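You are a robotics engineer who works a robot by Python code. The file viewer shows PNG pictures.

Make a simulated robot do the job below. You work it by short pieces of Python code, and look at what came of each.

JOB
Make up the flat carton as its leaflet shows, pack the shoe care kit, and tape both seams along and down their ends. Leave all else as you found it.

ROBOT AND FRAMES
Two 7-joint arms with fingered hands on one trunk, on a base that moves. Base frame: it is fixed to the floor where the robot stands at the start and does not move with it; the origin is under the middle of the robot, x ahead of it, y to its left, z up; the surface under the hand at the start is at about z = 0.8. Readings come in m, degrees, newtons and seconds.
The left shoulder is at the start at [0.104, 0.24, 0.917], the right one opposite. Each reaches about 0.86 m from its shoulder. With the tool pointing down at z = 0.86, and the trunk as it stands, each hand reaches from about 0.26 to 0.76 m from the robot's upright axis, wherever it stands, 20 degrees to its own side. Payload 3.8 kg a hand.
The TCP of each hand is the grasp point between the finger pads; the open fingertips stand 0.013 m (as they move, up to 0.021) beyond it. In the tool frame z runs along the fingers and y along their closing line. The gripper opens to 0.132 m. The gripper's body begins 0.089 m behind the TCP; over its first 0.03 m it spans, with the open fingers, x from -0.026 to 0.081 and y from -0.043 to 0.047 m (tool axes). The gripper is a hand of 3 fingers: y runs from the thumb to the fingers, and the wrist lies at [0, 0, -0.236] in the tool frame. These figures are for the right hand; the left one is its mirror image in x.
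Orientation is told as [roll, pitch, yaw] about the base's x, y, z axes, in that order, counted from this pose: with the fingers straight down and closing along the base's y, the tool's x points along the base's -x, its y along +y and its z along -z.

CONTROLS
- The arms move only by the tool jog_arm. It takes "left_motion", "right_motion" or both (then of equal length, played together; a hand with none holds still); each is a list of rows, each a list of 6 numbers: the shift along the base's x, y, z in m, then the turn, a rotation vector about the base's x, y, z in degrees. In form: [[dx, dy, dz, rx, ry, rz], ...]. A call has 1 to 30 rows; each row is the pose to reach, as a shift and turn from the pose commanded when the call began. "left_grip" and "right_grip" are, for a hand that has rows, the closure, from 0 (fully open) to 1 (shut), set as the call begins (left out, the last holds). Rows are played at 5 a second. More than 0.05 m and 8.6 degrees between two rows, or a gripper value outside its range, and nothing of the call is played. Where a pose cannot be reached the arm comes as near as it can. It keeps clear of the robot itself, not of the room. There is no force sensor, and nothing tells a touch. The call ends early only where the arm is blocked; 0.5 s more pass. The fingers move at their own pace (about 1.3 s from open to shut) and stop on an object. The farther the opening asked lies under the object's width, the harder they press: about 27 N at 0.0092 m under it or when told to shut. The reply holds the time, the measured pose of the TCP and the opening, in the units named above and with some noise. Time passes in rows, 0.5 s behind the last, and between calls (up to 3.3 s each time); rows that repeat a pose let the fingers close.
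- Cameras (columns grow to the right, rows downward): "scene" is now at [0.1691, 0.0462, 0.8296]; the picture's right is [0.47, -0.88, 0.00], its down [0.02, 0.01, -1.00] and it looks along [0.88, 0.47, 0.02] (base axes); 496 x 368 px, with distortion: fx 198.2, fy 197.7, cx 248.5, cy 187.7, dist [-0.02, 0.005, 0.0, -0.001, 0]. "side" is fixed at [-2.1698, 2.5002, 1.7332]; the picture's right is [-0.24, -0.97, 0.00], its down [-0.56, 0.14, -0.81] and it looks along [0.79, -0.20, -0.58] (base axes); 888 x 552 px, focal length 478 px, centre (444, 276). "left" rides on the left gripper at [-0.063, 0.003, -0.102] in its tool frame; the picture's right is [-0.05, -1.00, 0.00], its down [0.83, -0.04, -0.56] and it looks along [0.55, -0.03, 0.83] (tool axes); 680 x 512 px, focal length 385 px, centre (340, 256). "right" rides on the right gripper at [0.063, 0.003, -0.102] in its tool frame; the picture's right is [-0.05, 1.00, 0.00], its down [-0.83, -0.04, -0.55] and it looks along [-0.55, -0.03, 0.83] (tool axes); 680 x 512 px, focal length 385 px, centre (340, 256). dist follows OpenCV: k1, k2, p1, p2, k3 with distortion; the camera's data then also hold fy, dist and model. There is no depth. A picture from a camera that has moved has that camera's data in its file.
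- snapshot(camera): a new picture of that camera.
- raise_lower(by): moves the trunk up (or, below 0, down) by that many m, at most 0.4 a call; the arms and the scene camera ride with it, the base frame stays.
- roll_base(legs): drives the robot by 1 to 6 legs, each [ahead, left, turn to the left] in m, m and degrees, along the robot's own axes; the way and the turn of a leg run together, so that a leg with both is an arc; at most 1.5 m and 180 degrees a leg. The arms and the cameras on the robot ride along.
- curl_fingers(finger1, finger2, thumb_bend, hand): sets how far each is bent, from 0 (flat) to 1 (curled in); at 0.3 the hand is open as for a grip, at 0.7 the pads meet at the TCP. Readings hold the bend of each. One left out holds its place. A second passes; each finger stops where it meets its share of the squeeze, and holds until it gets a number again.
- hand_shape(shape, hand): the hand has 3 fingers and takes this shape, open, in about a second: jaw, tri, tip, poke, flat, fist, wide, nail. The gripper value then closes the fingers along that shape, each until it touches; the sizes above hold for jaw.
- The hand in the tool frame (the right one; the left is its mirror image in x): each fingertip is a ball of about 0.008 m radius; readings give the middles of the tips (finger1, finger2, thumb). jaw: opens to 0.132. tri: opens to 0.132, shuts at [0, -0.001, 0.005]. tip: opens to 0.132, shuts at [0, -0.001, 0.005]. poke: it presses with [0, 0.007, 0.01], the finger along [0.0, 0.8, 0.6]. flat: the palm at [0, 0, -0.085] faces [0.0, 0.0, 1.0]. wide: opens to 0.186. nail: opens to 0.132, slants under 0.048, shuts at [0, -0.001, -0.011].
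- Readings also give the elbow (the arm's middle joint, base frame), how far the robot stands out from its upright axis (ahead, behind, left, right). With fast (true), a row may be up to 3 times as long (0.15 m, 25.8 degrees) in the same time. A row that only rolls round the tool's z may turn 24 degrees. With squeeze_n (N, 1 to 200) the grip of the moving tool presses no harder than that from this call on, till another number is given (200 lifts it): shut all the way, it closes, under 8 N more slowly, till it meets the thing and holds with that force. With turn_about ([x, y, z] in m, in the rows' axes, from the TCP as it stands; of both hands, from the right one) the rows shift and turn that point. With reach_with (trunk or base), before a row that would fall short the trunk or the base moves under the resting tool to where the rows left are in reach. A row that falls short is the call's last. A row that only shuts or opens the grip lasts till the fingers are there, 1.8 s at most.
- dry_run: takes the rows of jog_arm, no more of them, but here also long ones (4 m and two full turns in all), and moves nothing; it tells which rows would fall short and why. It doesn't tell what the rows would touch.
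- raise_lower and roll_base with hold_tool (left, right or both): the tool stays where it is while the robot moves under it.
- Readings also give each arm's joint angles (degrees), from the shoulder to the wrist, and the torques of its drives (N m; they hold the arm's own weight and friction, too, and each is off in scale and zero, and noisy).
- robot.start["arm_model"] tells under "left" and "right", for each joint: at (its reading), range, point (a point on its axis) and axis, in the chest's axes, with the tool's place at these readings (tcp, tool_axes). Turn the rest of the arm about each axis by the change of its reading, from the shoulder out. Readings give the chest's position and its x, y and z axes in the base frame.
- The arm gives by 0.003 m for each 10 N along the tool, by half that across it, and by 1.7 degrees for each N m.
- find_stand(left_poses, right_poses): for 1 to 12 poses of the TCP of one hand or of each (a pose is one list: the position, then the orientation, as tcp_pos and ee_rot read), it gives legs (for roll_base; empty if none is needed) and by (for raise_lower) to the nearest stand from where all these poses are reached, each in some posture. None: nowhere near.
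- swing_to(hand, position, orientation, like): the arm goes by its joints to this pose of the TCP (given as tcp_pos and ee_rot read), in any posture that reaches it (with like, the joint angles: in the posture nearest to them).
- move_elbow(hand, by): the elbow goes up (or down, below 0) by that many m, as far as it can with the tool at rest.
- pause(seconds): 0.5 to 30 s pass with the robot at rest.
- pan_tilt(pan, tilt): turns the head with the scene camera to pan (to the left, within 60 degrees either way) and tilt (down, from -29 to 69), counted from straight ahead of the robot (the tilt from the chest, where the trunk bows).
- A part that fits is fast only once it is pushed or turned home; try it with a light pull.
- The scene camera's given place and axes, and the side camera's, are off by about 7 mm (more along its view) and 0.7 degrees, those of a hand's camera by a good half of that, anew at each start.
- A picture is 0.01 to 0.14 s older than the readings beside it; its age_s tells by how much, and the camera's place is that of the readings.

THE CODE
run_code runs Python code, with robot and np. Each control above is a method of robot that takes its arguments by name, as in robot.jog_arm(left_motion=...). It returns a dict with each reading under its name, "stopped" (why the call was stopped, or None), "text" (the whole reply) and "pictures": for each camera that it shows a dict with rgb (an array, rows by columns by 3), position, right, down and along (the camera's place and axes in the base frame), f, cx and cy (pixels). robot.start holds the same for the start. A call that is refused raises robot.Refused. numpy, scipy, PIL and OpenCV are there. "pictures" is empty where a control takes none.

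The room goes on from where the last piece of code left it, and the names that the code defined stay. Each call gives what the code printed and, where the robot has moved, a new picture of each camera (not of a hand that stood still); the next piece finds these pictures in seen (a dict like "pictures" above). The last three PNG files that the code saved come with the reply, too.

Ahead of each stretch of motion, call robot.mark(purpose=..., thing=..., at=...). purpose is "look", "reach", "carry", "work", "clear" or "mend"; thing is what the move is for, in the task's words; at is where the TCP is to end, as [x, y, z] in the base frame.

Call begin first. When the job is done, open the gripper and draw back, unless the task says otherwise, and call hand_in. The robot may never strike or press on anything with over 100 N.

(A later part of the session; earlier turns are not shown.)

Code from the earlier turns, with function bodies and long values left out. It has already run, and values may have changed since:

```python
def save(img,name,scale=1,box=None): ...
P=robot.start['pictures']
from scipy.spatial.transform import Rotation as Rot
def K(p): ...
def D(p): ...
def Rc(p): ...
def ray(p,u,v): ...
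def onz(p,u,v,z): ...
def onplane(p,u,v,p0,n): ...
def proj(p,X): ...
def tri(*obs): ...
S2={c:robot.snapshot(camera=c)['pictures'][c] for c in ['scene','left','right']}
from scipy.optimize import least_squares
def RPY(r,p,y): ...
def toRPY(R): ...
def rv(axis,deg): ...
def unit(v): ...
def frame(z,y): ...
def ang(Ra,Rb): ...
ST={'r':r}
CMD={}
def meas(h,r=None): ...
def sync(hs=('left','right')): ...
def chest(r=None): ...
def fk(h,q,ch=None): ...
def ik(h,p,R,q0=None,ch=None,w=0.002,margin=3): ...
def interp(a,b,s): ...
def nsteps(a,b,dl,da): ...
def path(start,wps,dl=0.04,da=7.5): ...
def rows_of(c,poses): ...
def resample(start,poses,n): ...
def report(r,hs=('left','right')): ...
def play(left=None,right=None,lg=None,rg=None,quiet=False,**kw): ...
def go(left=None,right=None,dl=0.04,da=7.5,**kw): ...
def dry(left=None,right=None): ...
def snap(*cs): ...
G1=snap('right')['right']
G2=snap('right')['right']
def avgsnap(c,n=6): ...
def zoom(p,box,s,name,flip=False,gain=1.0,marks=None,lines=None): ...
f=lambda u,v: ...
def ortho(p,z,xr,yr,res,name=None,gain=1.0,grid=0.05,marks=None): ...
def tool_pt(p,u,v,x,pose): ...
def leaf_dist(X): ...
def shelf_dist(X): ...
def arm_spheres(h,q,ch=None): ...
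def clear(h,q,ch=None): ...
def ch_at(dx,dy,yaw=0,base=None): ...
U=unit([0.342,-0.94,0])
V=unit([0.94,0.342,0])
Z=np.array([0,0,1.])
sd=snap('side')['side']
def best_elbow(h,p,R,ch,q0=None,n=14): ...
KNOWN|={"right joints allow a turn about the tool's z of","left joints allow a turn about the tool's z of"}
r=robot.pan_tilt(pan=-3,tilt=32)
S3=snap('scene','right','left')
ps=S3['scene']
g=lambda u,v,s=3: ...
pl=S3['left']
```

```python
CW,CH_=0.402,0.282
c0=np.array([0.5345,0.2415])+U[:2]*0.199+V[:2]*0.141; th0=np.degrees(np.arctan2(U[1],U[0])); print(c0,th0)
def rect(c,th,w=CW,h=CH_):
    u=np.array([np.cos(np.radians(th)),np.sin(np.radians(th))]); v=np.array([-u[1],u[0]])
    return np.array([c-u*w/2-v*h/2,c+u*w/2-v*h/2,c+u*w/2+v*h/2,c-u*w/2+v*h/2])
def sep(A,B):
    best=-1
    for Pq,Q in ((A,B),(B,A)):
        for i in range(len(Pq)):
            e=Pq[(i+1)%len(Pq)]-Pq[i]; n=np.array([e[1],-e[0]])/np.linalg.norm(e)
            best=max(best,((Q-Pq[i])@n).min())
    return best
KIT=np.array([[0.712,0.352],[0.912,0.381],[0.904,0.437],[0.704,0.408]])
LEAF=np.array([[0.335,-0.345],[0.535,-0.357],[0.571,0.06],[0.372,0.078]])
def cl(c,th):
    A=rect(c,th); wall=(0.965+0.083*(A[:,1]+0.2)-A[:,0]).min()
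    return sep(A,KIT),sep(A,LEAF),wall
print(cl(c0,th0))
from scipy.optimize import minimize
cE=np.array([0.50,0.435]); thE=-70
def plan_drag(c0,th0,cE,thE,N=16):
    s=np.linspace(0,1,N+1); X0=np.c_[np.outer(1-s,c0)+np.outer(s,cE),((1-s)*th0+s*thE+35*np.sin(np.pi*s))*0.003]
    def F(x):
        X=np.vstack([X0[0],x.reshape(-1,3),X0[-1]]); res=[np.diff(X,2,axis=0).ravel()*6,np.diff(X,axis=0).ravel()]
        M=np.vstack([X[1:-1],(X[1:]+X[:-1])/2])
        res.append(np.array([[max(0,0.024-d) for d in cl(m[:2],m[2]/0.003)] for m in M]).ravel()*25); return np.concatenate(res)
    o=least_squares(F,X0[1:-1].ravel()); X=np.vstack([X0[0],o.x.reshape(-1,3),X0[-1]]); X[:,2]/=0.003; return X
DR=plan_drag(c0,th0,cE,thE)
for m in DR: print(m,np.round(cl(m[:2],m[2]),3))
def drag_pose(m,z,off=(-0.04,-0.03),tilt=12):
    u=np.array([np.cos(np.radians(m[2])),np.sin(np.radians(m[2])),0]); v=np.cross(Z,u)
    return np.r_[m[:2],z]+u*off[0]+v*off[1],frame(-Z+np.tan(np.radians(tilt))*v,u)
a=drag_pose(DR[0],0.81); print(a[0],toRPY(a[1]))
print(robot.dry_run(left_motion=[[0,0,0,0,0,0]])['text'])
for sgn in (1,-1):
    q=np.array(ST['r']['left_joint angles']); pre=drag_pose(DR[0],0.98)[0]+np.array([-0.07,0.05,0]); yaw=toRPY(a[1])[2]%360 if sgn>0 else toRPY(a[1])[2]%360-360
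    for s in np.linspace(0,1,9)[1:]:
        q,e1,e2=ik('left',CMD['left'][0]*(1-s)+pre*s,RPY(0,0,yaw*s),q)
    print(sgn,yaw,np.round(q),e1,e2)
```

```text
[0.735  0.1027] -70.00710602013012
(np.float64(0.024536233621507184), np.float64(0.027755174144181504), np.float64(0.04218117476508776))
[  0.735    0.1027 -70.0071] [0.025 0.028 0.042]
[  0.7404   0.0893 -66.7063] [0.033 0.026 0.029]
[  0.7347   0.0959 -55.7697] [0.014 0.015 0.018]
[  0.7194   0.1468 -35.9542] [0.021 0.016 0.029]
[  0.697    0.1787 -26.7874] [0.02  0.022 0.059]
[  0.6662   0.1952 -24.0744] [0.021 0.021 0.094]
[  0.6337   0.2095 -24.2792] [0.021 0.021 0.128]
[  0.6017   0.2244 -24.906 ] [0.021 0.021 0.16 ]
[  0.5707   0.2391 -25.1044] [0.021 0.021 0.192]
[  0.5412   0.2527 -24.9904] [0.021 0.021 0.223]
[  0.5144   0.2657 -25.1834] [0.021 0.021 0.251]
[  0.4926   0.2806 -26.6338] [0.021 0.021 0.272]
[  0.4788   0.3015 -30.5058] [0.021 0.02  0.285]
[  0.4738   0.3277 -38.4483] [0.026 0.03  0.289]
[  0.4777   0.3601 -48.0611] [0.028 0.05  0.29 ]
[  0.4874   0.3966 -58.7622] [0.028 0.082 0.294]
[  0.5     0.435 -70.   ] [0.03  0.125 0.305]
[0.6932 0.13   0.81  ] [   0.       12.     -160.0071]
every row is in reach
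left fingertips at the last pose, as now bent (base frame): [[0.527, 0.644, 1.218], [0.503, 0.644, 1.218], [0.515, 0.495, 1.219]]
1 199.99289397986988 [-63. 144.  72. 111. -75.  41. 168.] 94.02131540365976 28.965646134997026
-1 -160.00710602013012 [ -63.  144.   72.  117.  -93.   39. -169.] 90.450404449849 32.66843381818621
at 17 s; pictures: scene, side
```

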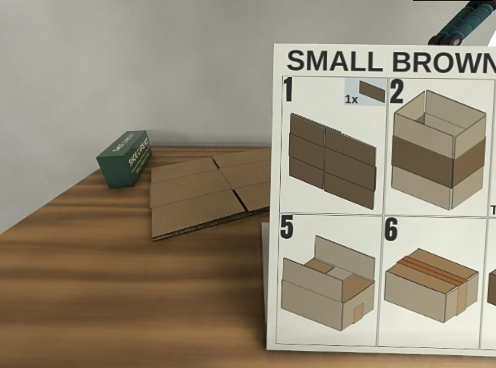

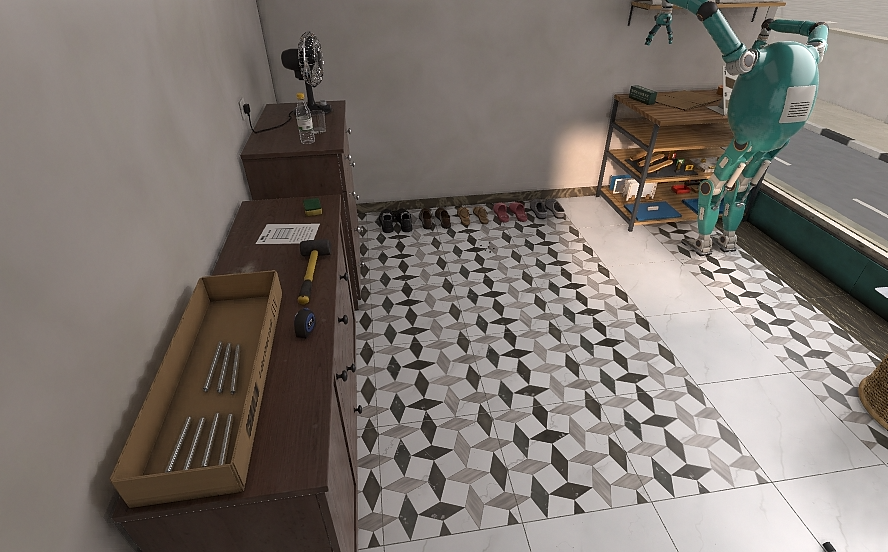

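```python
def drag_pose(m,z,off=(-0.04,-0.03),tilt=10):
    u=np.array([np.cos(np.radians(m[2])),np.sin(np.radians(m[2])),0]); v=np.cross(Z,u)
    return np.r_[m[:2],z]+u*off[0]+v*off[1],frame(-Z+np.tan(np.radians(tilt))*v,-u)
def track(h,poses,q,ch=None,every=1,label=''):
    q=np.array(q,float); out=[]
    for i,(p,R) in enumerate(poses):
        q,e1,e2=ik(h,np.array(p,float),R,q,ch); out.append(q)
        if i%every==0 or i==len(poses)-1: print(label,i,np.round(q),round(e1,1),round(e2,1),clear(h,q,ch),'elb',np.round(fk(h,q,ch)[2][3],2))
    return out
for q0 in ([85,30,-80,40,100,-70,80],[85,30,-80,40,-80,70,-100]):
    qs=track('left',[drag_pose(m,0.81) for m in DR],q0,every=4)
    ch=ch_at(0.1,0.62,-30); u=unit([0.342,-0.94,0]); v=np.cross(Z,u); fold=np.array([0.431,0.624,0.805])
    seq=path((np.array([0.45,0.6,0.95]),frame(-Z,-u)),[(fold-0.03*u,frame(u,-Z)),(fold+0.08*u,frame(u,-Z))],0.05,15)
    u2=unit([np.cos(np.radians(-115)),np.sin(np.radians(-115)),0])
    seq+=path(seq[-1],[(np.array([0.62,0.54,0.94])+0.08*u2,frame(u2,np.cross(Z,u2)))],0.05,15)
    track('left',seq,qs[-1],ch,every=3,label='pinch')
```

```text
0 [ 90.  16. -89.  48.  84. -69. 163.] 0.0 0.0 {'leaf': 0.079, 'shelf': 0.26, 'table': 0.061} elb [0.45 0.31 1.13]
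 4 [  59.  -13.    6.   61.  -18. -106.  169.] 0.0 0.0 {'leaf': 0.056, 'shelf': 0.27, 'table': 0.061} elb [0.35 0.23 0.98]
 8 [  27.  -20.   -2.  105.  -32. -112.  154.] 12.0 6.0 {'leaf': 0.075, 'shelf': 0.357, 'table': 0.049} elb [0.22 0.23 0.89]
 12 [   7.  -20.   -7.  129.  -35. -112.  137.] 11.8 7.4 {'leaf': 0.158, 'shelf': 0.436, 'table': 0.047} elb [0.12 0.24 0.87]
 16 [  34.  -20.   47.  124.  -30. -112.   60.] 5.1 1.9 {'leaf': 0.176, 'shelf': 0.41, 'table': 0.057} elb [0.25 0.24 0.9 ]
pinch 0 [   5.  -20.  -17.  141.  -31. -112.  136.] 67.9 19.0 {'leaf': 0.478, 'shelf': 0.448, 'table': 1.0} elb [0.18 0.72 0.87]
pinch 3 [-29.  24.  -0. 141.  59. -48. 140.] 6.0 2.4 {'leaf': 0.6, 'shelf': 0.574, 'table': 1.0} elb [0.14 1.02 0.93]
pinch 6 [-28.   0.   7. 112. 106. -56.  74.] 0.0 0.0 {'leaf': 0.59, 'shelf': 0.613, 'table': 1.0} elb [0.08 0.91 0.9 ]
pinch 9 [-13.  -0.   4. 106. 102. -54.  67.] 0.0 0.0 {'leaf': 0.516, 'shelf': 0.576, 'table': 1.0} elb [0.15 0.87 0.87]
pinch 12 [  9.   9.   8.  93. 107. -71.  39.] 0.0 0.0 {'leaf': 0.495, 'shelf': 0.46, 'table': 1.0} elb [0.28 0.86 0.86]
pinch 15 [ 33.  19.   7.  76. 105. -86.  11.] 0.0 0.0 {'leaf': 0.468, 'shelf': 0.35, 'table': 1.0} elb [0.42 0.82 0.91]
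 0 [ 90.  16. -89.  48. -96.  69. -17.] 0.0 0.0 {'leaf': 0.079, 'shelf': 0.26, 'table': 0.061} elb [0.45 0.31 1.13]
 4 [ 90.  24. -90.  62. -97.  76.  32.] 0.0 0.0 {'leaf': 0.079, 'shelf': 0.268, 'table': 0.061} elb [0.45 0.35 1.14]
 8 [  87.   43.  -93.  104. -105.   76.   58.] 0.0 0.0 {'leaf': 0.075, 'shelf': 0.322, 'table': 0.061} elb [0.43 0.46 1.16]
 12 [  84.   57.  -98.  128. -115.   75.   64.] 0.0 0.0 {'leaf': 0.159, 'shelf': 0.356, 'table': 0.061} elb [0.4  0.53 1.17]
 16 [  85.   86. -110.  125. -117.   51.   -3.] 0.0 0.0 {'leaf': 0.337, 'shelf': 0.406, 'table': 0.061} elb [0.28 0.63 1.23]
pinch 0 [ 138.   58. -144.  141. -104.   26.   62.] 9.6 4.2 {'leaf': 0.509, 'shelf': 0.341, 'table': 1.0} elb [0.5  0.82 1.4 ]
pinch 3 [ -29.   25.   -0.  141. -121.   48.  -40.] 6.0 2.4 {'leaf': 0.6, 'shelf': 0.574, 'table': 1.0} elb [0.14 1.02 0.93]
pinch 6 [ -28.    0.    7.  112.  -74.   56. -106.] 0.0 0.0 {'leaf': 0.59, 'shelf': 0.613, 'table': 1.0} elb [0.08 0.91 0.9 ]
pinch 9 [ -13.   -0.    4.  106.  -78.   54. -113.] 0.0 0.0 {'leaf': 0.516, 'shelf': 0.576, 'table': 1.0} elb [0.15 0.87 0.87]
pinch 12 [   9.    9.    8.   93.  -73.   71. -141.] 0.0 0.0 {'leaf': 0.495, 'shelf': 0.46, 'table': 1.0} elb [0.28 0.86 0.86]
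pinch 15 [  33.   19.    7.   76.  -74.   86. -169.] 0.0 0.0 {'leaf': 0.468, 'shelf': 0.35, 'table': 1.0} elb [0.42 0.82 0.91]
at 17 s; pictures: none, as the robot has not moved
```

```python
def sols(h,p,R,ch=None,n=40,seed=0):
    rng=np.random.default_rng(seed); out=[]
    for i in range(n):
        q0=np.array([rng.uniform(-20,120),rng.uniform(0,100),rng.uniform(-130,40),70,rng.uniform(-150,150),rng.uniform(-100,100),rng.uniform(-150,150)])
        q,e1,e2=ik(h,np.array(p,float),R,q0,ch)
        if e1<1 and e2<0.5: out.append(q)
    return sorted(out,key=lambda q:(q[5]>0,fk(h,q,ch)[2][3][2]))
def show(h,p,R,ch=None,n=24):
    for q in sols(h,p,R,ch,n): print('  ',np.round(q),np.round(fk(h,q,ch)[2][3],2),clear(h,q,ch))
ch=ch_at(0.12,0.62,-25)
u2=unit([np.cos(np.radians(-112)),np.sin(np.radians(-112)),0]); n2=np.cross(Z,u2)
zl=unit(u2-0.27*Z); zr=unit(-u2-0.27*Z)
print('left'); show('left',np.array([0.60,0.55,0.95])+0.08*zl,frame(zl,-n2),ch)
print('right'); show('right',np.array([0.60,0.55,0.95])+0.4*u2+0.08*zr,frame(zr,-n2),ch)
```

```text
left
   [  32.   11.    9.   91.   83.  -93. -156.] [0.4  0.81 0.89] {'leaf': 0.47, 'shelf': 0.375, 'table': 1.0}
   [  34.   36.  -18.   91.  109.  -66. -158.] [0.46 0.91 0.95] {'leaf': 0.47, 'shelf': 0.375, 'table': 1.0}
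   [  35.   38.  -21.   91.  112.  -64. -159.] [0.46 0.91 0.95] {'leaf': 0.47, 'shelf': 0.375, 'table': 1.0}
   [  86.   61. -109.   92. -153.  -42.  135.] [0.56 0.9  1.18] {'leaf': 0.47, 'shelf': 0.373, 'table': 1.0}
   [ 32.  17.   2.  91. -90.  86.  25.] [0.41 0.84 0.9 ] {'leaf': 0.47, 'shelf': 0.375, 'table': 1.0}
   [ 36.  41. -25.  91. -65.  61.  19.] [0.47 0.92 0.97] {'leaf': 0.47, 'shelf': 0.375, 'table': 1.0}
   [ 38.  44. -30.  91. -60.  57.  17.] [0.48 0.93 0.98] {'leaf': 0.47, 'shelf': 0.375, 'table': 1.0}
   [ 41.  49. -37.  92. -52.  52.  13.] [0.49 0.94 1.  ] {'leaf': 0.47, 'shelf': 0.375, 'table': 1.0}
   [ 41.  49. -38.  92. -52.  52.  13.] [0.49 0.94 1.  ] {'leaf': 0.47, 'shelf': 0.375, 'table': 1.0}
   [ 42.  49. -38.  92. -51.  52.  12.] [0.49 0.94 1.01] {'leaf': 0.47, 'shelf': 0.375, 'table': 1.0}
   [ 46.  53. -46.  92. -43.  48.   7.] [0.51 0.95 1.03] {'leaf': 0.47, 'shelf': 0.375, 'table': 1.0}
   [ 46.  53. -46.  92. -43.  47.   7.] [0.51 0.95 1.03] {'leaf': 0.47, 'shelf': 0.375, 'table': 1.0}
   [ 55.  59. -62.  92. -26.  42.  -5.] [0.53 0.95 1.07] {'leaf': 0.47, 'shelf': 0.375, 'table': 1.0}
   [ 55.  59. -62.  92. -26.  42.  -5.] [0.53 0.95 1.07] {'leaf': 0.47, 'shelf': 0.375, 'table': 1.0}
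   [ 57.  60. -66.  92. -21.  41.  -8.] [0.53 0.95 1.08] {'leaf': 0.47, 'shelf': 0.375, 'table': 1.0}
   [ 64.  62. -76.  93.  -9.  39. -17.] [0.54 0.94 1.11] {'leaf': 0.47, 'shelf': 0.375, 'table': 1.0}
   [  80.   62. -100.   93.   18.   40.  -38.] [0.56 0.91 1.17] {'leaf': 0.47, 'shelf': 0.375, 'table': 1.0}
   [  83.   62. -104.   92.   22.   41.  -41.] [0.56 0.91 1.17] {'leaf': 0.47, 'shelf': 0.375, 'table': 1.0}
   [  91.   60. -116.   92.   34.   44.  -50.] [0.57 0.89 1.2 ] {'leaf': 0.47, 'shelf': 0.369, 'table': 1.0}
   [  93.   59. -120.   92.   38.   45.  -53.] [0.57 0.88 1.21] {'leaf': 0.47, 'shelf': 0.367, 'table': 1.0}
right
   [  40.   19.   23.   73.   87. -112. -167.] [0.17 0.23 0.93] {'leaf': 0.006, 'shelf': 0.436, 'table': 0.07}
   [  37.   33.    1.   73.  107.  -96. -169.] [0.13 0.18 0.95] {'leaf': 0.006, 'shelf': 0.436, 'table': 0.07}
   [  37.   33.    1.   73.  107.  -96. -169.] [0.13 0.18 0.95] {'leaf': 0.006, 'shelf': 0.436, 'table': 0.07}
   [ 51.  62. -53.  73. 155. -70. 169.] [0.11 0.09 1.08] {'leaf': 0.006, 'shelf': 0.436, 'table': 0.07}
   [ 51.  62. -53.  73. 155. -70. 169.] [0.11 0.09 1.08] {'leaf': 0.006, 'shelf': 0.436, 'table': 0.07}
   [ 55.  64. -61.  74. 161. -69. 165.] [0.12 0.09 1.09] {'leaf': 0.006, 'shelf': 0.436, 'table': 0.07}
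   [  86.   64. -117.   74. -159.  -69.  139.] [0.18 0.09 1.19] {'leaf': 0.006, 'shelf': 0.436, 'table': 0.07}
   [ 37.  27.  10.  73. -82. 103.  12.] [0.15 0.2  0.94] {'leaf': 0.006, 'shelf': 0.437, 'table': 0.07}
   [ 39.  46. -18.  73. -55.  84.   5.] [0.11 0.14 0.99] {'leaf': 0.006, 'shelf': 0.437, 'table': 0.07}
   [ 40.  49. -23.  73. -50.  81.   3.] [0.11 0.13 1.01] {'leaf': 0.006, 'shelf': 0.437, 'table': 0.07}
   [ 41.  52. -28.  73. -46.  78.   1.] [0.11 0.12 1.02] {'leaf': 0.006, 'shelf': 0.437, 'table': 0.07}
   [ 43.  54. -33.  73. -42.  76.  -1.] [0.11 0.11 1.03] {'leaf': 0.006, 'shelf': 0.437, 'table': 0.07}
   [ 43.  55. -34.  73. -41.  76.  -2.] [0.11 0.11 1.03] {'leaf': 0.006, 'shelf': 0.437, 'table': 0.07}
   [ 44.  56. -37.  73. -38.  75.  -3.] [0.11 0.11 1.04] {'leaf': 0.006, 'shelf': 0.437, 'table': 0.07}
   [ 45.  56. -38.  73. -37.  74.  -4.] [0.11 0.11 1.04] {'leaf': 0.006, 'shelf': 0.437, 'table': 0.07}
   [ 57.  64. -65.  74. -16.  68. -17.] [0.12 0.09 1.1 ] {'leaf': 0.006, 'shelf': 0.437, 'table': 0.07}
   [ 58.  65. -66.  74. -15.  68. -18.] [0.12 0.09 1.1 ] {'leaf': 0.006, 'shelf': 0.437, 'table': 0.07}
   [ 62.  66. -74.  74. -10.  67. -21.] [0.13 0.09 1.12] {'leaf': 0.006, 'shelf': 0.437, 'table': 0.07}
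   [ 67.  66. -82.  74.  -4.  67. -25.] [0.13 0.08 1.13] {'leaf': 0.006, 'shelf': 0.437, 'table': 0.07}
   [  79.   66. -104.   74.   12.   67.  -36.] [0.16 0.09 1.17] {'leaf': 0.006, 'shelf': 0.437, 'table': 0.07}
   [  87.   64. -118.   74.   21.   69.  -42.] [0.18 0.1  1.19] {'leaf': 0.006, 'shelf': 0.437, 'table': 0.07}
   [  91.   62. -126.   73.   28.   71.  -46.] [0.19 0.1  1.2 ] {'leaf': 0.006, 'shelf': 0.437, 'table': 0.07}
   [  94.   60. -133.   73.   33.   73.  -49.] [0.2  0.11 1.21] {'leaf': 0.006, 'shelf': 0.435, 'table': 0.07}
at 17 s; pictures: none, as the robot has not moved
```

```python
preL=(np.array([0.62,0.22,1.0]),drag_pose(DR[0],0.81)[1])
qL,e1,e2=ik('left',*preL,[88,35,-89,70,-96,75,-10]); print(np.round(qL),e1,e2,toRPY(preL[1]))
q0=np.array(ST['r']['left_joint angles'])
for s in np.linspace(0,1,9):
    q=q0*(1-s)+qL*s; a=fk('left',q); print(np.round(a[0],2),np.round(toRPY(a[1])),np.round(a[2][3],2),np.round(a[2][5],2),clear('left',q))
restR=(np.array([0.52,-0.06,1.17]),RPY(0,0,42))
wr=[(np.array([0.63,-0.24,1.10]),RPY(0,-8,8)),(np.array([0.58,-0.17,1.16]),RPY(0,-8,22)),(restR[0],frame([0.15,0.12,-1],[-0.66,0.75,0]))]
track('right',path(CMD['right'],wr),ST['r']['right_joint angles'],every=2)
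print(dry(right=wr))
```

```text
[102.  48. -81.  92. -90.  84.  -5.] 0.003640709344887419 0.0010777163576921646 [  0.     -10.      19.9929]
[0.52 0.57 1.22] [ 0. -0.  0.] [0.22 0.54 1.41] [0.52 0.57 1.46] {'leaf': 0.45, 'shelf': 0.18, 'table': 0.578}
[0.48 0.65 1.21] [-4. -4. 18.] [0.17 0.59 1.38] [0.46 0.66 1.44] {'leaf': 0.445, 'shelf': 0.28, 'table': 1.0}
[0.46 0.69 1.15] [-10.  -2.  32.] [0.15 0.63 1.33] [0.43 0.72 1.38] {'leaf': 0.441, 'shelf': 0.35, 'table': 1.0}
[0.47 0.68 1.08] [-15.   4.  39.] [0.16 0.66 1.27] [0.45 0.73 1.31] {'leaf': 0.438, 'shelf': 0.357, 'table': 1.0}
[0.51 0.62 1.02] [-16.   9.  40.] [0.2  0.66 1.22] [0.5  0.69 1.24] {'leaf': 0.435, 'shelf': 0.308, 'table': 1.0}
[0.56 0.53 0.98] [-15.  12.  38.] [0.26 0.64 1.19] [0.56 0.6  1.2 ] {'leaf': 0.433, 'shelf': 0.23, 'table': 1.0}
[0.6  0.42 0.97] [-11.  10.  33.] [0.33 0.6  1.18] [0.6  0.48 1.2 ] {'leaf': 0.339, 'shelf': 0.169, 'table': 0.218}
[0.62 0.31 0.98] [-6.  2. 27.] [0.39 0.54 1.21] [0.61 0.34 1.21] {'leaf': 0.227, 'shelf': 0.142, 'table': 0.231}
[0.62 0.22 1.  ] [  0. -10.  20.] [0.43 0.46 1.25] [0.58 0.21 1.23] {'leaf': 0.126, 'shelf': 0.146, 'table': 0.251}
 0 [102.  76. -84.  80. 103. -86. -68.] 0.0 0.0 {'leaf': 0.098, 'shelf': 0.048, 'table': 0.319} elb [ 0.34 -0.36  1.28]
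 2 [108.  78. -81.  88. 106. -90. -69.] 0.0 0.0 {'leaf': 0.131, 'shelf': 0.075, 'table': 0.372} elb [ 0.32 -0.36  1.31]
 4 [112.  78. -78.  94. 110. -94. -70.] 0.0 0.0 {'leaf': 0.155, 'shelf': 0.105, 'table': 0.412} elb [ 0.32 -0.36  1.32]
 6 [114.  76. -76. 102. 112. -92. -69.] 0.0 0.0 {'leaf': 0.151, 'shelf': 0.141, 'table': 0.417} elb [ 0.32 -0.35  1.33]
 8 [116.  73. -74. 109. 114. -90. -68.] 0.0 0.0 {'leaf': 0.153, 'shelf': 0.175, 'table': 0.421} elb [ 0.33 -0.34  1.34]
every row is in reach
right fingertips at the last pose, as now bent (base frame): [[0.463, -0.013, 1.161], [0.481, 0.003, 1.166], [0.57, -0.117, 1.166]]
at 17 s; pictures: scene, side
```

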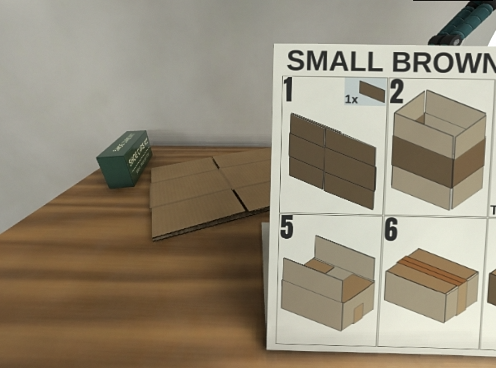

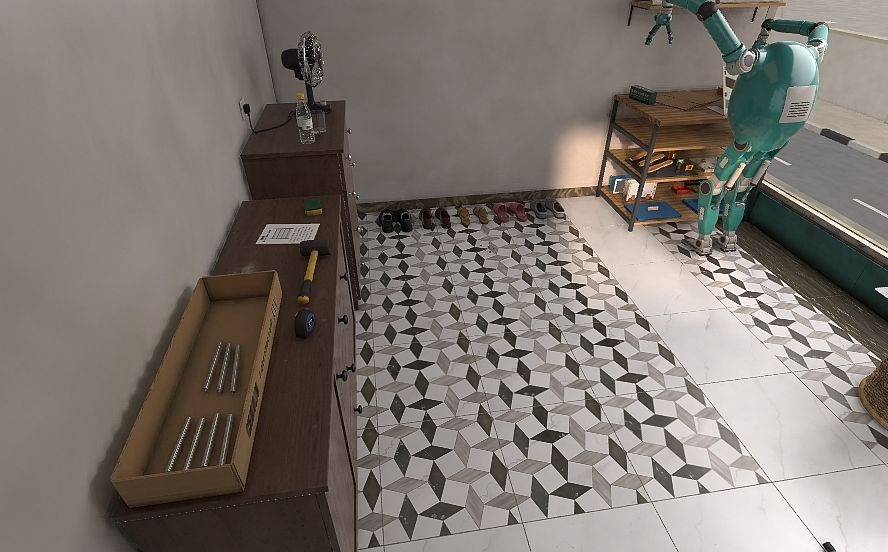

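```python
robot.mark(purpose='clear',thing='tape gun',at=[0.52,-0.06,1.17])
go(right=wr)
S4=snap('right')
robot.mark(purpose='reach',thing='flat carton',at=[0.62,0.22,1.0])
r=robot.swing_to(hand='left',position=[float(x) for x in preL[0]],orientation=[float(x) for x in toRPY(preL[1])],like=[float(x) for x in qL]); ST['r']=r; CMD['left']=preL; report(r,['left'])
r=robot.hand_shape(shape='wide',hand='left'); ST['r']=r; print(r['left_fingertips'],r['left_gripper_width'],r['left_bend'])
S4.update(snap('left','scene'))
save(S4['right']['rgb'][::-1,::-1],'a.png',2); save(S4['left'],'b.png',2); save(S4['scene'],'c.png',3)
```

```text
right tcp [ 0.5205 -0.0622  1.1695] rpy [-0.7, -11.2, 41.7] err mm [ 0.5 -2.2 -0.5] deg 0.5 w 0.1321 
   q [114.9, 73.2, -72.8, 108.8, 113.6, -90.3, -68.0] elb [0.3348, -0.3391, 1.336] tq [10.85, 2.59, 6.26, -3.05, 0.0, 0.28, 0.01]
t 19.3 stopped None {} chest [0.0875, 0.1081, 1.1782] base [0.0981, 0.1125, 0.0]
left tcp [0.6208 0.2206 0.9993] rpy [-0.2, -10.0, 20.1] err mm [ 0.8  0.6 -0.7] deg 0.2 w 0.1319 
   q [100.4, 48.3, -79.0, 92.2, -90.6, 85.6, -4.6] elb [0.4249, 0.4631, 1.2427] tq [21.4, 3.0, 9.8, -0.92, -0.15, -0.09, 0.01]
t 24.1 stopped None {} chest [0.0874, 0.108, 1.1777] base [0.0981, 0.1125, 0.0]
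[[-0.0127, 0.1004, -0.0127], [0.0123, 0.1013, -0.0117], [0.0, -0.102, -0.0145]] 0.1847 [0.03, 0.03, 0.0]
at 25 s; pictures: scene, right, left, side, a.png, b.png, c.png
```

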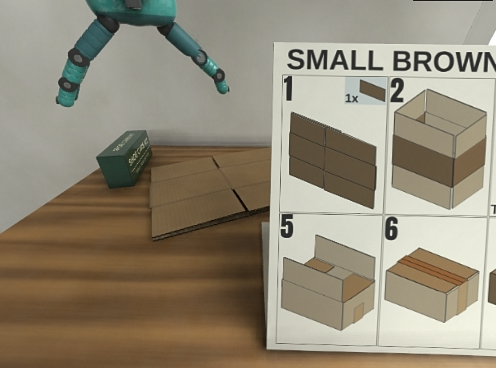

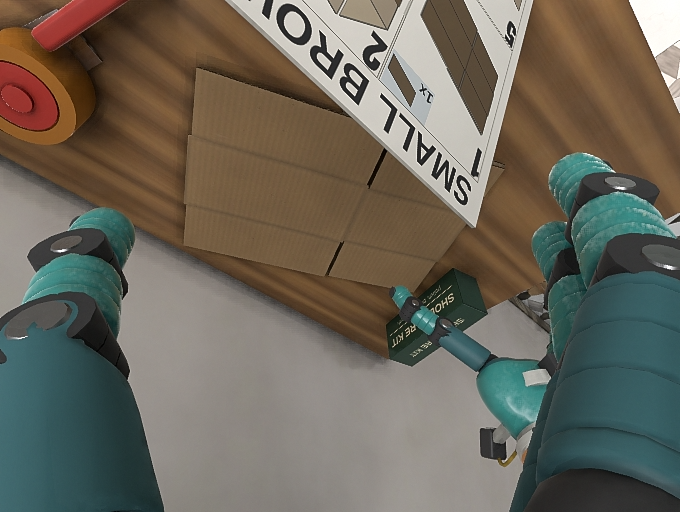

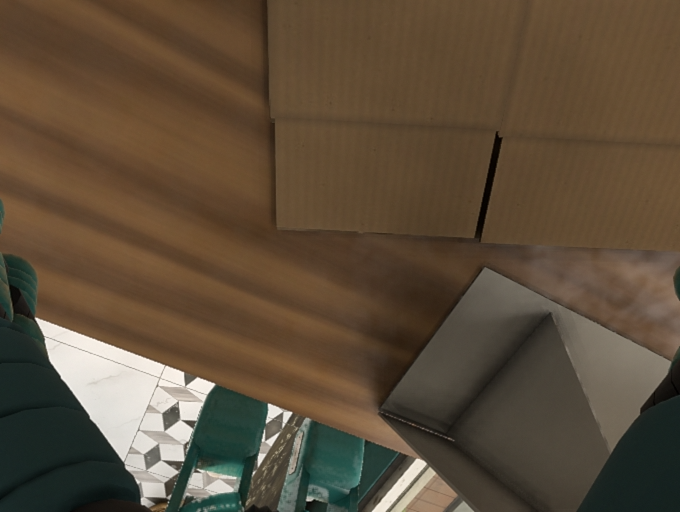

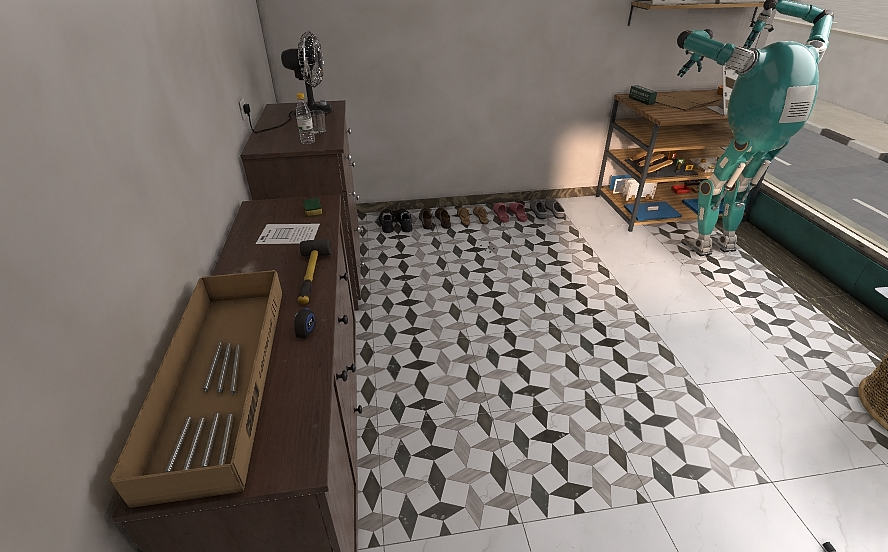

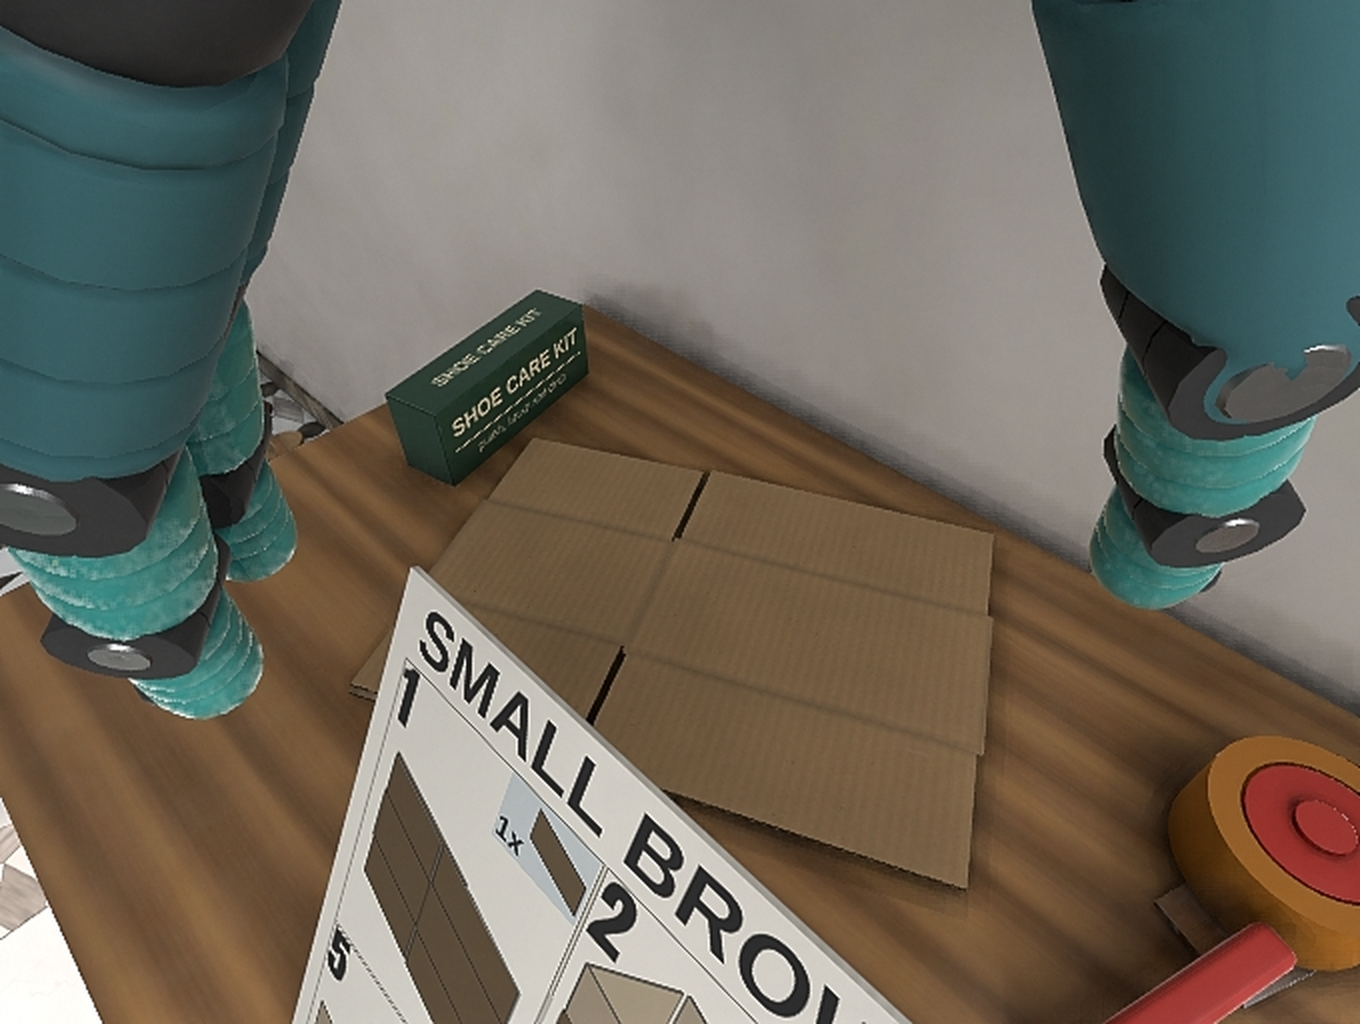

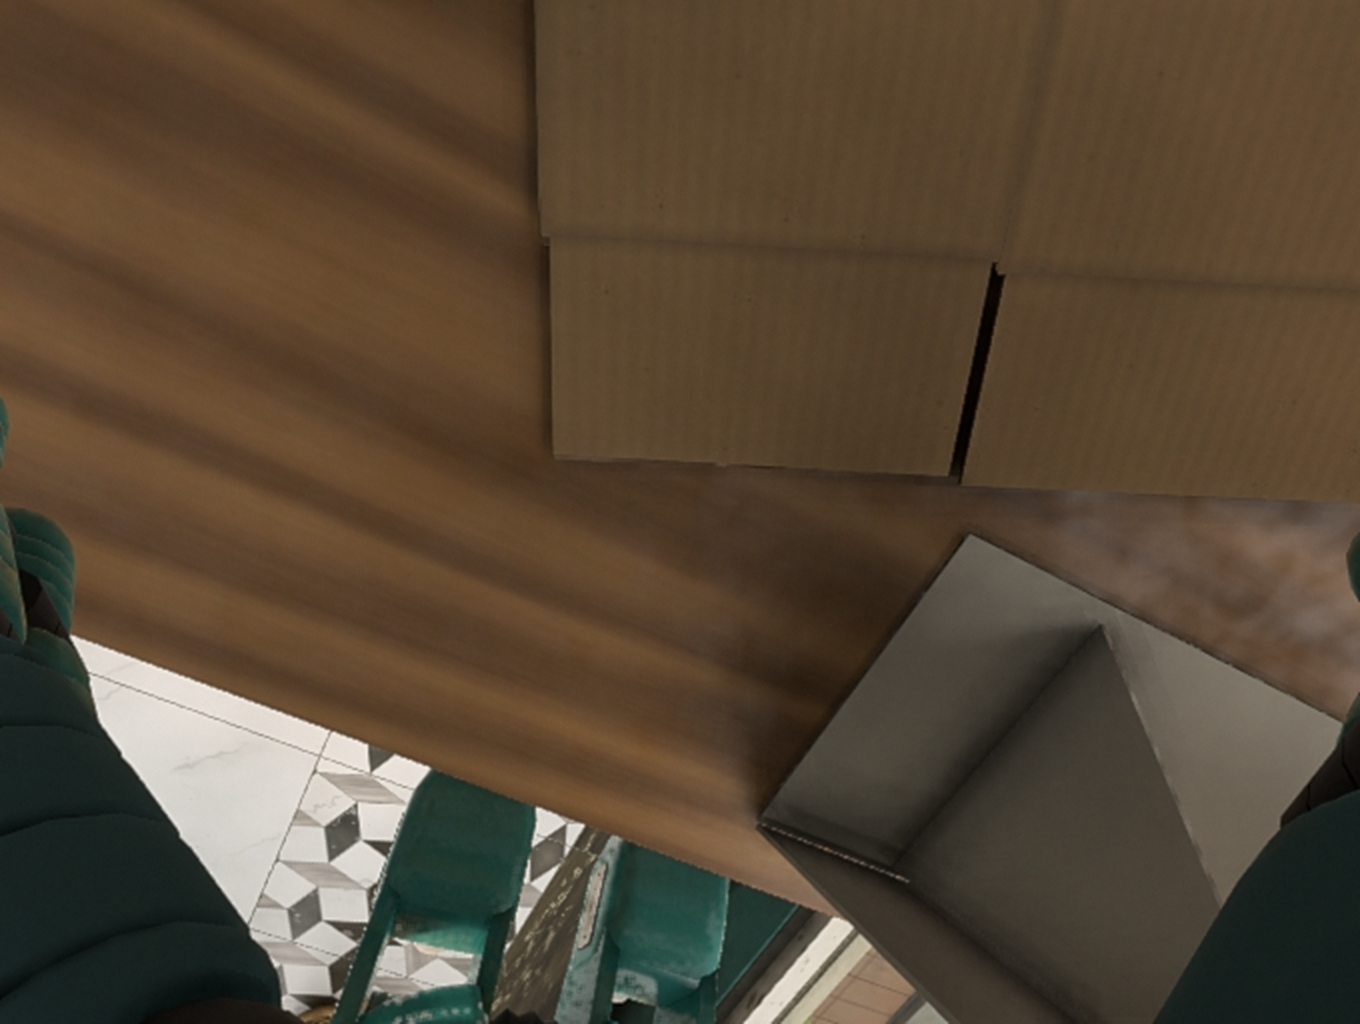

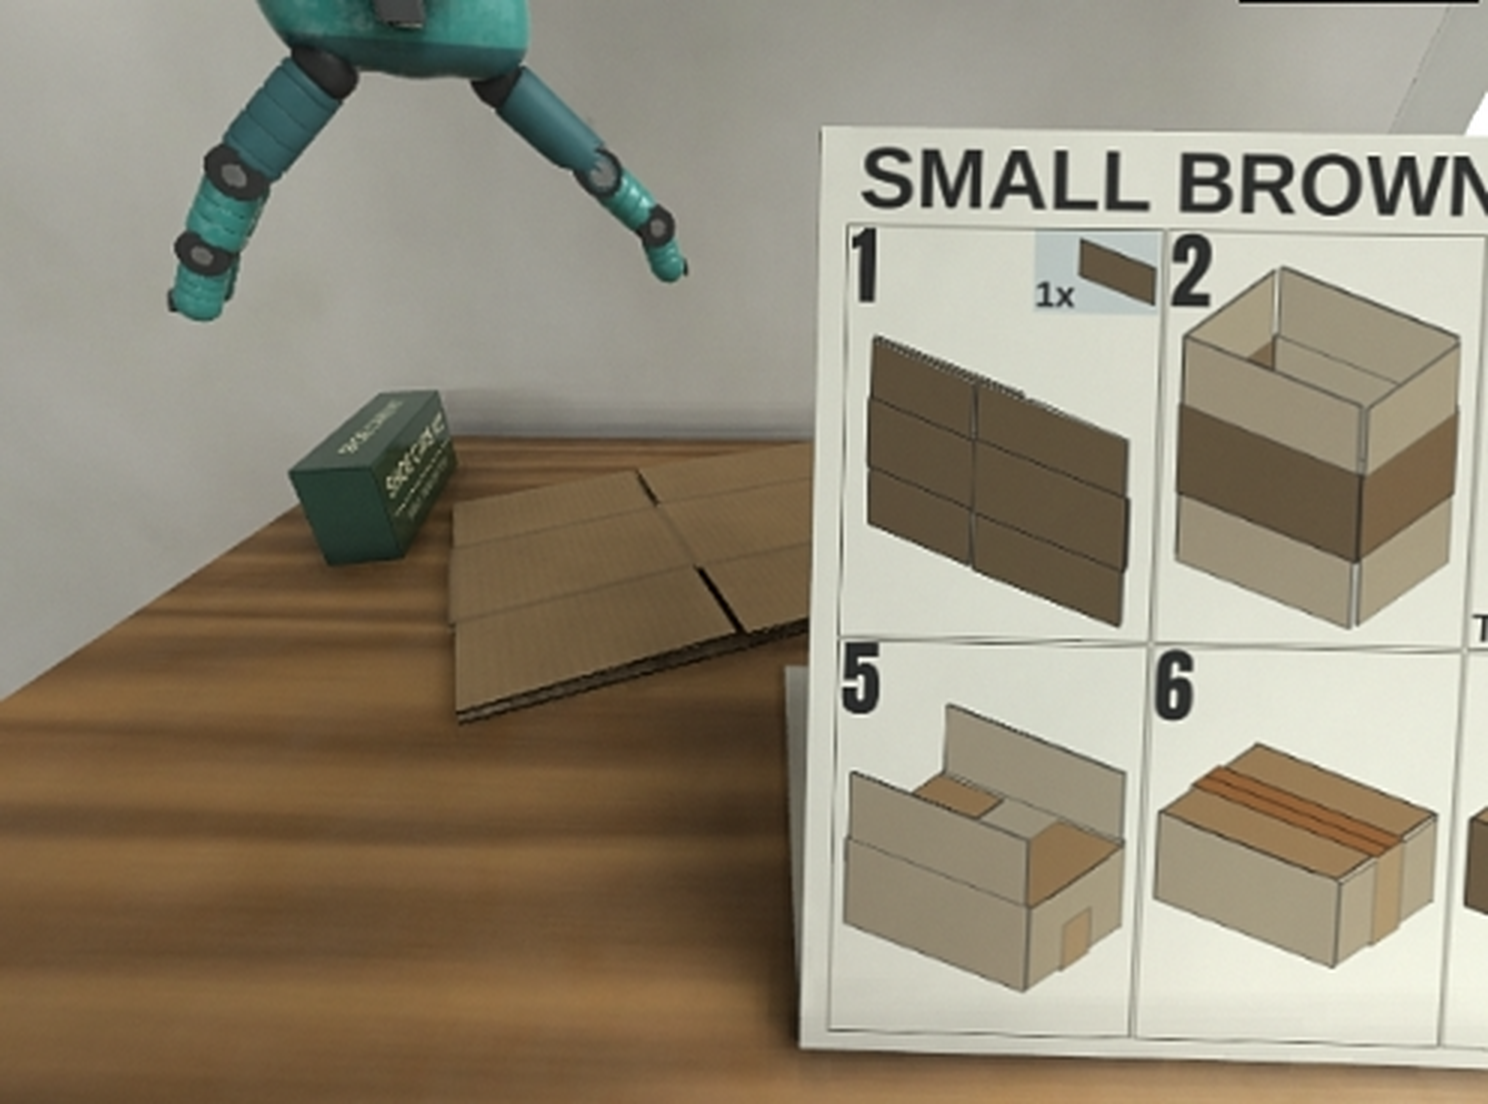

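```python
h2=lambda u,v:g(u,v,2)
VW=dict(r0=('right',P['right']),r2=('right',S2['right']),g1=('right',G1),g2=('right',G2),r4=('right',S4['right']),
 l0=('left',P['left']),l2=('left',S2['left']),l3=('left',S3['left']),l4=('left',S4['left']),
 s0=('scene',P['scene']),s2=('scene',S2['scene']),s3=('scene',S3['scene']),s4=('scene',S4['scene']))
OBS={
'FL':dict(r2=(502,165),l4=h2(553,456),r4=f(351,685),s3=g(457,712),s2=g(57,828)),
'BL':dict(r2=(526.5,291.3),r4=f(534,438),s3=g(454,505)),
'slotN':dict(g1=(571,135),l4=h2(1004,274),r4=f(626,648),s3=g(704,567),r2=(416.5,243.3)),
'slotNe':dict(g1=(568,65),l4=h2(961,484),s3=g(748,630)),
'slotF':dict(r2=(430.5,289.3),r4=f(681,540),s3=g(661,503)),
'FR':dict(g1=(367.5,144),g2=(509,77),r4=f(967,887)),
'BR':dict(g1=(428,301),g2=(538.5,308),r4=f(993,534),r2=(335,351)),
'notchR':dict(g1=(386.5,200.5),g2=(516.7,171.5),r4=f(983,754)),
'notchL':dict(r2=(512.3,209),l4=h2(541,236),s3=g(450,624)),
'leafbase':dict(g1=(542.3,45),l4=h2(968,535),s3=g(785,668)),
'leafTL':dict(r2=(414,256.5),r4=f(412,567),s2=(100,101),s3=g(823,131),s0=(339,51)),
'leafBL':dict(r2=(398.5,58),r0=(436,96),s2=(107,346),s3=g(800,1049),s0=(319.5,213)),
'knRb':dict(r4=f(453,485),s3=g(402,559),s2=g(38,689)),'knRt':dict(r4=f(438,417),s3=g(372,467)),'knLt':dict(r4=f(387,394),s3=g(289,473)),
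'kfRt':dict(r4=f(583,305),s3=g(439,391),s2=g(121,516)),'kfLt':dict(r4=f(537,290),s3=g(381,394)),'kfRb':dict(r4=f(589,372),s3=g(457,462),s2=g(150,587)),'knLb':dict(r4=f(409,464),s3=g(327,566)),
'tabFL':dict(l0=(251,162),l2=(288,93),l3=(366,168),s0=(87.5,205)),
'tabBR':dict(g1=f(984,416),g2=f(942,403),r2=(152,350)),
'hub':dict(g1=f(810,520),g2=f(664,527),r4=f(1328,828)),
'plateL':dict(g1=f(747,641),g2=f(572,713),r4=f(1155,903)),
}
def tipsW(h,r): p,R=meas(h,r); return p+np.array(r[h+'_fingertips'])@R.T
t4=tipsW('left',ST['r']); t0=tipsW('left',robot.start)
FIX=[('s4',t4[1],g(197,300)),('s4',t4[2],g(667,264)),('s0',t0[2],g(381,293,2.5))]
def corr(p,e):
    R=Rc(p); q=dict(p); q['position']=np.array(p['position'])+R@e[:3]; R2=R@Rot.from_rotvec(e[3:6]).as_matrix()
    q['right'],q['down'],q['along']=R2[:,0],R2[:,1],R2[:,2]; return q
names=list(OBS); vn=list(VW); cams=['right','left','scene']
X0=np.array([tri(*[(VW[v][1],*uv) for v,uv in OBS[n].items()])[0] for n in names])
def BA(x):
    E=x[:18].reshape(3,6); Ev=x[18:18+6*len(vn)].reshape(-1,6); X=x[18+6*len(vn):].reshape(-1,3)
    C={v:corr(VW[v][1],E[cams.index(VW[v][0])]+Ev[i]) for i,v in enumerate(vn)}; res=[]
    for i,n in enumerate(names):
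        for v,uv in OBS[n].items(): res+=list((proj(C[v],X[i])-uv)/0.6)
    for v,Xw,uv in FIX: res+=list((proj(C[v],Xw)-uv)/1.0)
    sg=np.array([[0.003]*3+[0.006]*3,[0.003]*3+[0.006]*3,[0.006,0.006,0.01]+[0.012]*3])
    res+=list((E/sg).ravel())+list((Ev/np.array([0.0008]*3+[0.0015]*3)).ravel())
    zt=[X[names.index(n)][2] for n in ('tabFL','tabBR','knRb','kfRb','knLb')]
    res+=list((np.array(zt)-np.mean(zt))/0.0005)+[(np.mean(zt)-0.8)/0.004]
    return np.array(res)
o=least_squares(BA,np.r_[np.zeros(18+6*len(vn)),X0.ravel()],loss='soft_l1',x_scale=0.01)
E=o.x[:18].reshape(3,6); CAL=dict(zip(cams,E)); XB=dict(zip(names,o.x[18+6*len(vn):].reshape(-1,3)))
print(np.sqrt(np.mean(o.fun**2)),np.abs(o.fun).max())
for c in cams: print(c,CAL[c][:3]*1000,np.degrees(CAL[c][3:]))
for n in names: print(n,XB[n])
def snap(*cs):
    out={}
    for c in (cs or ('scene','left','right','side')):
        p=robot.snapshot(camera=c)['pictures'][c]; out[c]=corr(p,CAL[c]) if c in CAL else p
    return out
```

```text
0.647671632093841 4.84812849643807
right [ 1.1077  0.1025 -0.3565] [-0.4374  0.1519 -0.081 ]
left [-0.8032  0.2746  1.9851] [-0.0958 -0.1338  0.103 ]
scene [2.7991 4.3871 3.0548] [ 0.0228  0.2047 -0.4664]
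FL [0.54   0.2429 0.8067]
BL [0.8016 0.3391 0.8046]
slotN [0.6743 0.1137 0.8156]
slotNe [0.5957 0.085  0.816 ]
slotF [0.7813 0.1498 0.8121]
FR [ 0.6739 -0.1373  0.8138]
BR [ 0.9406 -0.0409  0.8129]
notchR [ 0.7548 -0.112   0.8138]
notchL [0.6195 0.2754 0.8064]
leafbase [0.5742 0.0611 0.8013]
leafTL [0.5311 0.0646 1.0647]
leafBL [0.3825 0.076  0.8051]
knRb [0.718  0.3548 0.7976]
knRt [0.7183 0.35   0.8755]
knLt [0.7109 0.4059 0.8759]
kfRt [0.9174 0.3794 0.8755]
kfLt [0.908  0.4326 0.8767]
kfRb [0.918  0.3805 0.7976]
knLb [0.7108 0.4073 0.7975]
tabFL [0.3751 0.5282 0.7973]
tabBR [ 0.9368 -0.4454  0.7975]
hub [ 0.7958 -0.2672  0.862 ]
plateL [ 0.7378 -0.2224  0.8032]
at 25 s; pictures: none, as the robot has not moved
```

```python
ZT=0.798
KIT=np.array([[0.718,0.353],[0.918,0.380],[0.909,0.434],[0.711,0.407]])
LEAF=np.array([[0.340,-0.342],[0.539,-0.356],[0.574,0.061],[0.376,0.078]])
c0=np.array([0.739,0.101]); th0=-70.1; CW,CH_=0.408,0.284
def cl(c,th):
    A=rect(c,th); wall=(0.985+0.083*A[:,1]-A[:,0]).min()
    return sep(A,KIT),sep(A,LEAF),wall
cE=np.array([0.505,0.432]); DR=plan_drag(c0,th0,cE,-70)
for m in DR: print(m,np.round(cl(m[:2],m[2]),3))
LTL=np.array([0.531,0.065,1.066]); LBL=np.array([0.38,0.076,0.805])
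def drag_pose(m,z,off=(-0.04,-0.03),tilt=10):
    u=np.array([np.cos(np.radians(m[2])),np.sin(np.radians(m[2])),0]); v=np.cross(Z,u)
    R=rv(v,0.8)@frame(-Z+np.tan(np.radians(tilt))*v,-u)
    return np.r_[m[:2],z]+u*off[0]+v*off[1],R
ftw=np.array(ST['r']['left_fingertips']); a=drag_pose(DR[0],0.0); print('tips rel',a[0]+ftw@a[1].T)
KEYS=('left','right')
def tipsW(h,r=None):
    r=r or ST['r']; p,R=meas(h,r); return p+np.array(r[h+'_fingertips'])@R.T
robot.mark(purpose='reach',thing='flat carton',at=[float(x) for x in drag_pose(DR[0],0.80)[0]])
go(left=[drag_pose(DR[0],0.86),drag_pose(DR[0],0.815)],dl=0.03)
print(tipsW('left'),ST['r']['left_fingertips'],clear('left',ST['r']['left_joint angles']))
go(left=[drag_pose(DR[0],0.801)],dl=0.005)
print(tipsW('left'),ST['r']['left_fingertips'])
S5=snap('scene','left','right'); save(S5['scene'],'a.png',5,(100,60,300,260))
```

```text
[  0.739   0.101 -70.1  ] [0.026 0.028 0.042]
[  0.7375   0.0961 -56.1068] [0.015 0.014 0.019]
[  0.7258   0.1443 -36.8095] [0.021 0.017 0.025]
[  0.7088   0.1749 -27.5578] [0.021 0.022 0.05 ]
[  0.6838   0.19   -24.4524] [0.021 0.022 0.079]
[  0.6569   0.202  -24.5017] [0.022 0.022 0.107]
[  0.6301   0.2145 -25.2911] [0.022 0.022 0.134]
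[  0.6038   0.2273 -25.7698] [0.022 0.022 0.161]
[  0.5781   0.2397 -25.7396] [0.022 0.022 0.188]
[  0.5532   0.2511 -25.3935] [0.022 0.022 0.214]
[  0.5297   0.2617 -25.2092] [0.022 0.022 0.239]
[  0.5091   0.2737 -26.0232] [0.022 0.022 0.259]
[  0.4941   0.2912 -28.8908] [0.021 0.022 0.273]
[  0.4865   0.3171 -35.5868] [0.023 0.024 0.279]
[  0.4874   0.3506 -45.5611] [0.025 0.043 0.282]
[  0.4947   0.3899 -57.3365] [0.027 0.076 0.288]
[  0.505   0.432 -70.   ] [0.032 0.122 0.303]
tips rel [[0.6728 0.2261 0.0161]
 [0.6494 0.2187 0.0108]
 [0.7296 0.0315 0.0129]]
left tcp [0.6985 0.129  0.8141] rpy [0.9, -10.0, 19.9] err mm [ 1.3  0.6 -0.9] deg 0.2 w 0.186 
   q [89.6, 14.2, -85.4, 43.6, -98.6, 71.5, -19.8] elb [0.4424, 0.3008, 1.1268] tq [24.7, 3.11, 5.88, 0.53, -0.22, -0.22, 0.1]
t 27.3 stopped None {} chest [0.0874, 0.1078, 1.1777] base [0.0981, 0.1125, 0.0]
[[0.6719 0.2285 0.8303]
 [0.6503 0.2209 0.8276]
 [0.7307 0.0319 0.8281]] [[-0.0115, 0.1028, -0.0128], [0.0115, 0.1031, -0.0141], [0.0003, -0.102, -0.0159]] {'leaf': 0.07, 'shelf': 0.256, 'table': 0.065}
left tcp [0.6995 0.1278 0.8036] rpy [0.2, -10.0, 19.9] err mm [ 2.3 -0.6  2.6] deg 0.6 w 0.186 
   q [88.6, 13.7, -85.5, 42.6, -98.9, 69.9, -20.2] elb [0.4426, 0.3008, 1.1195] tq [18.97, 1.68, 4.34, 0.77, -0.1, -0.24, 0.06]
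t 28.4 stopped None {} chest [0.0862, 0.1086, 1.1778] base [0.098, 0.1125, 0.0]
[[0.673  0.2275 0.8186]
 [0.6507 0.2209 0.8158]
 [0.7319 0.0306 0.8183]] [[-0.0115, 0.1028, -0.0128], [0.0119, 0.1042, -0.0141], [0.0, -0.1024, -0.0153]]
at 28 s; pictures: scene, left, side, a.png
```

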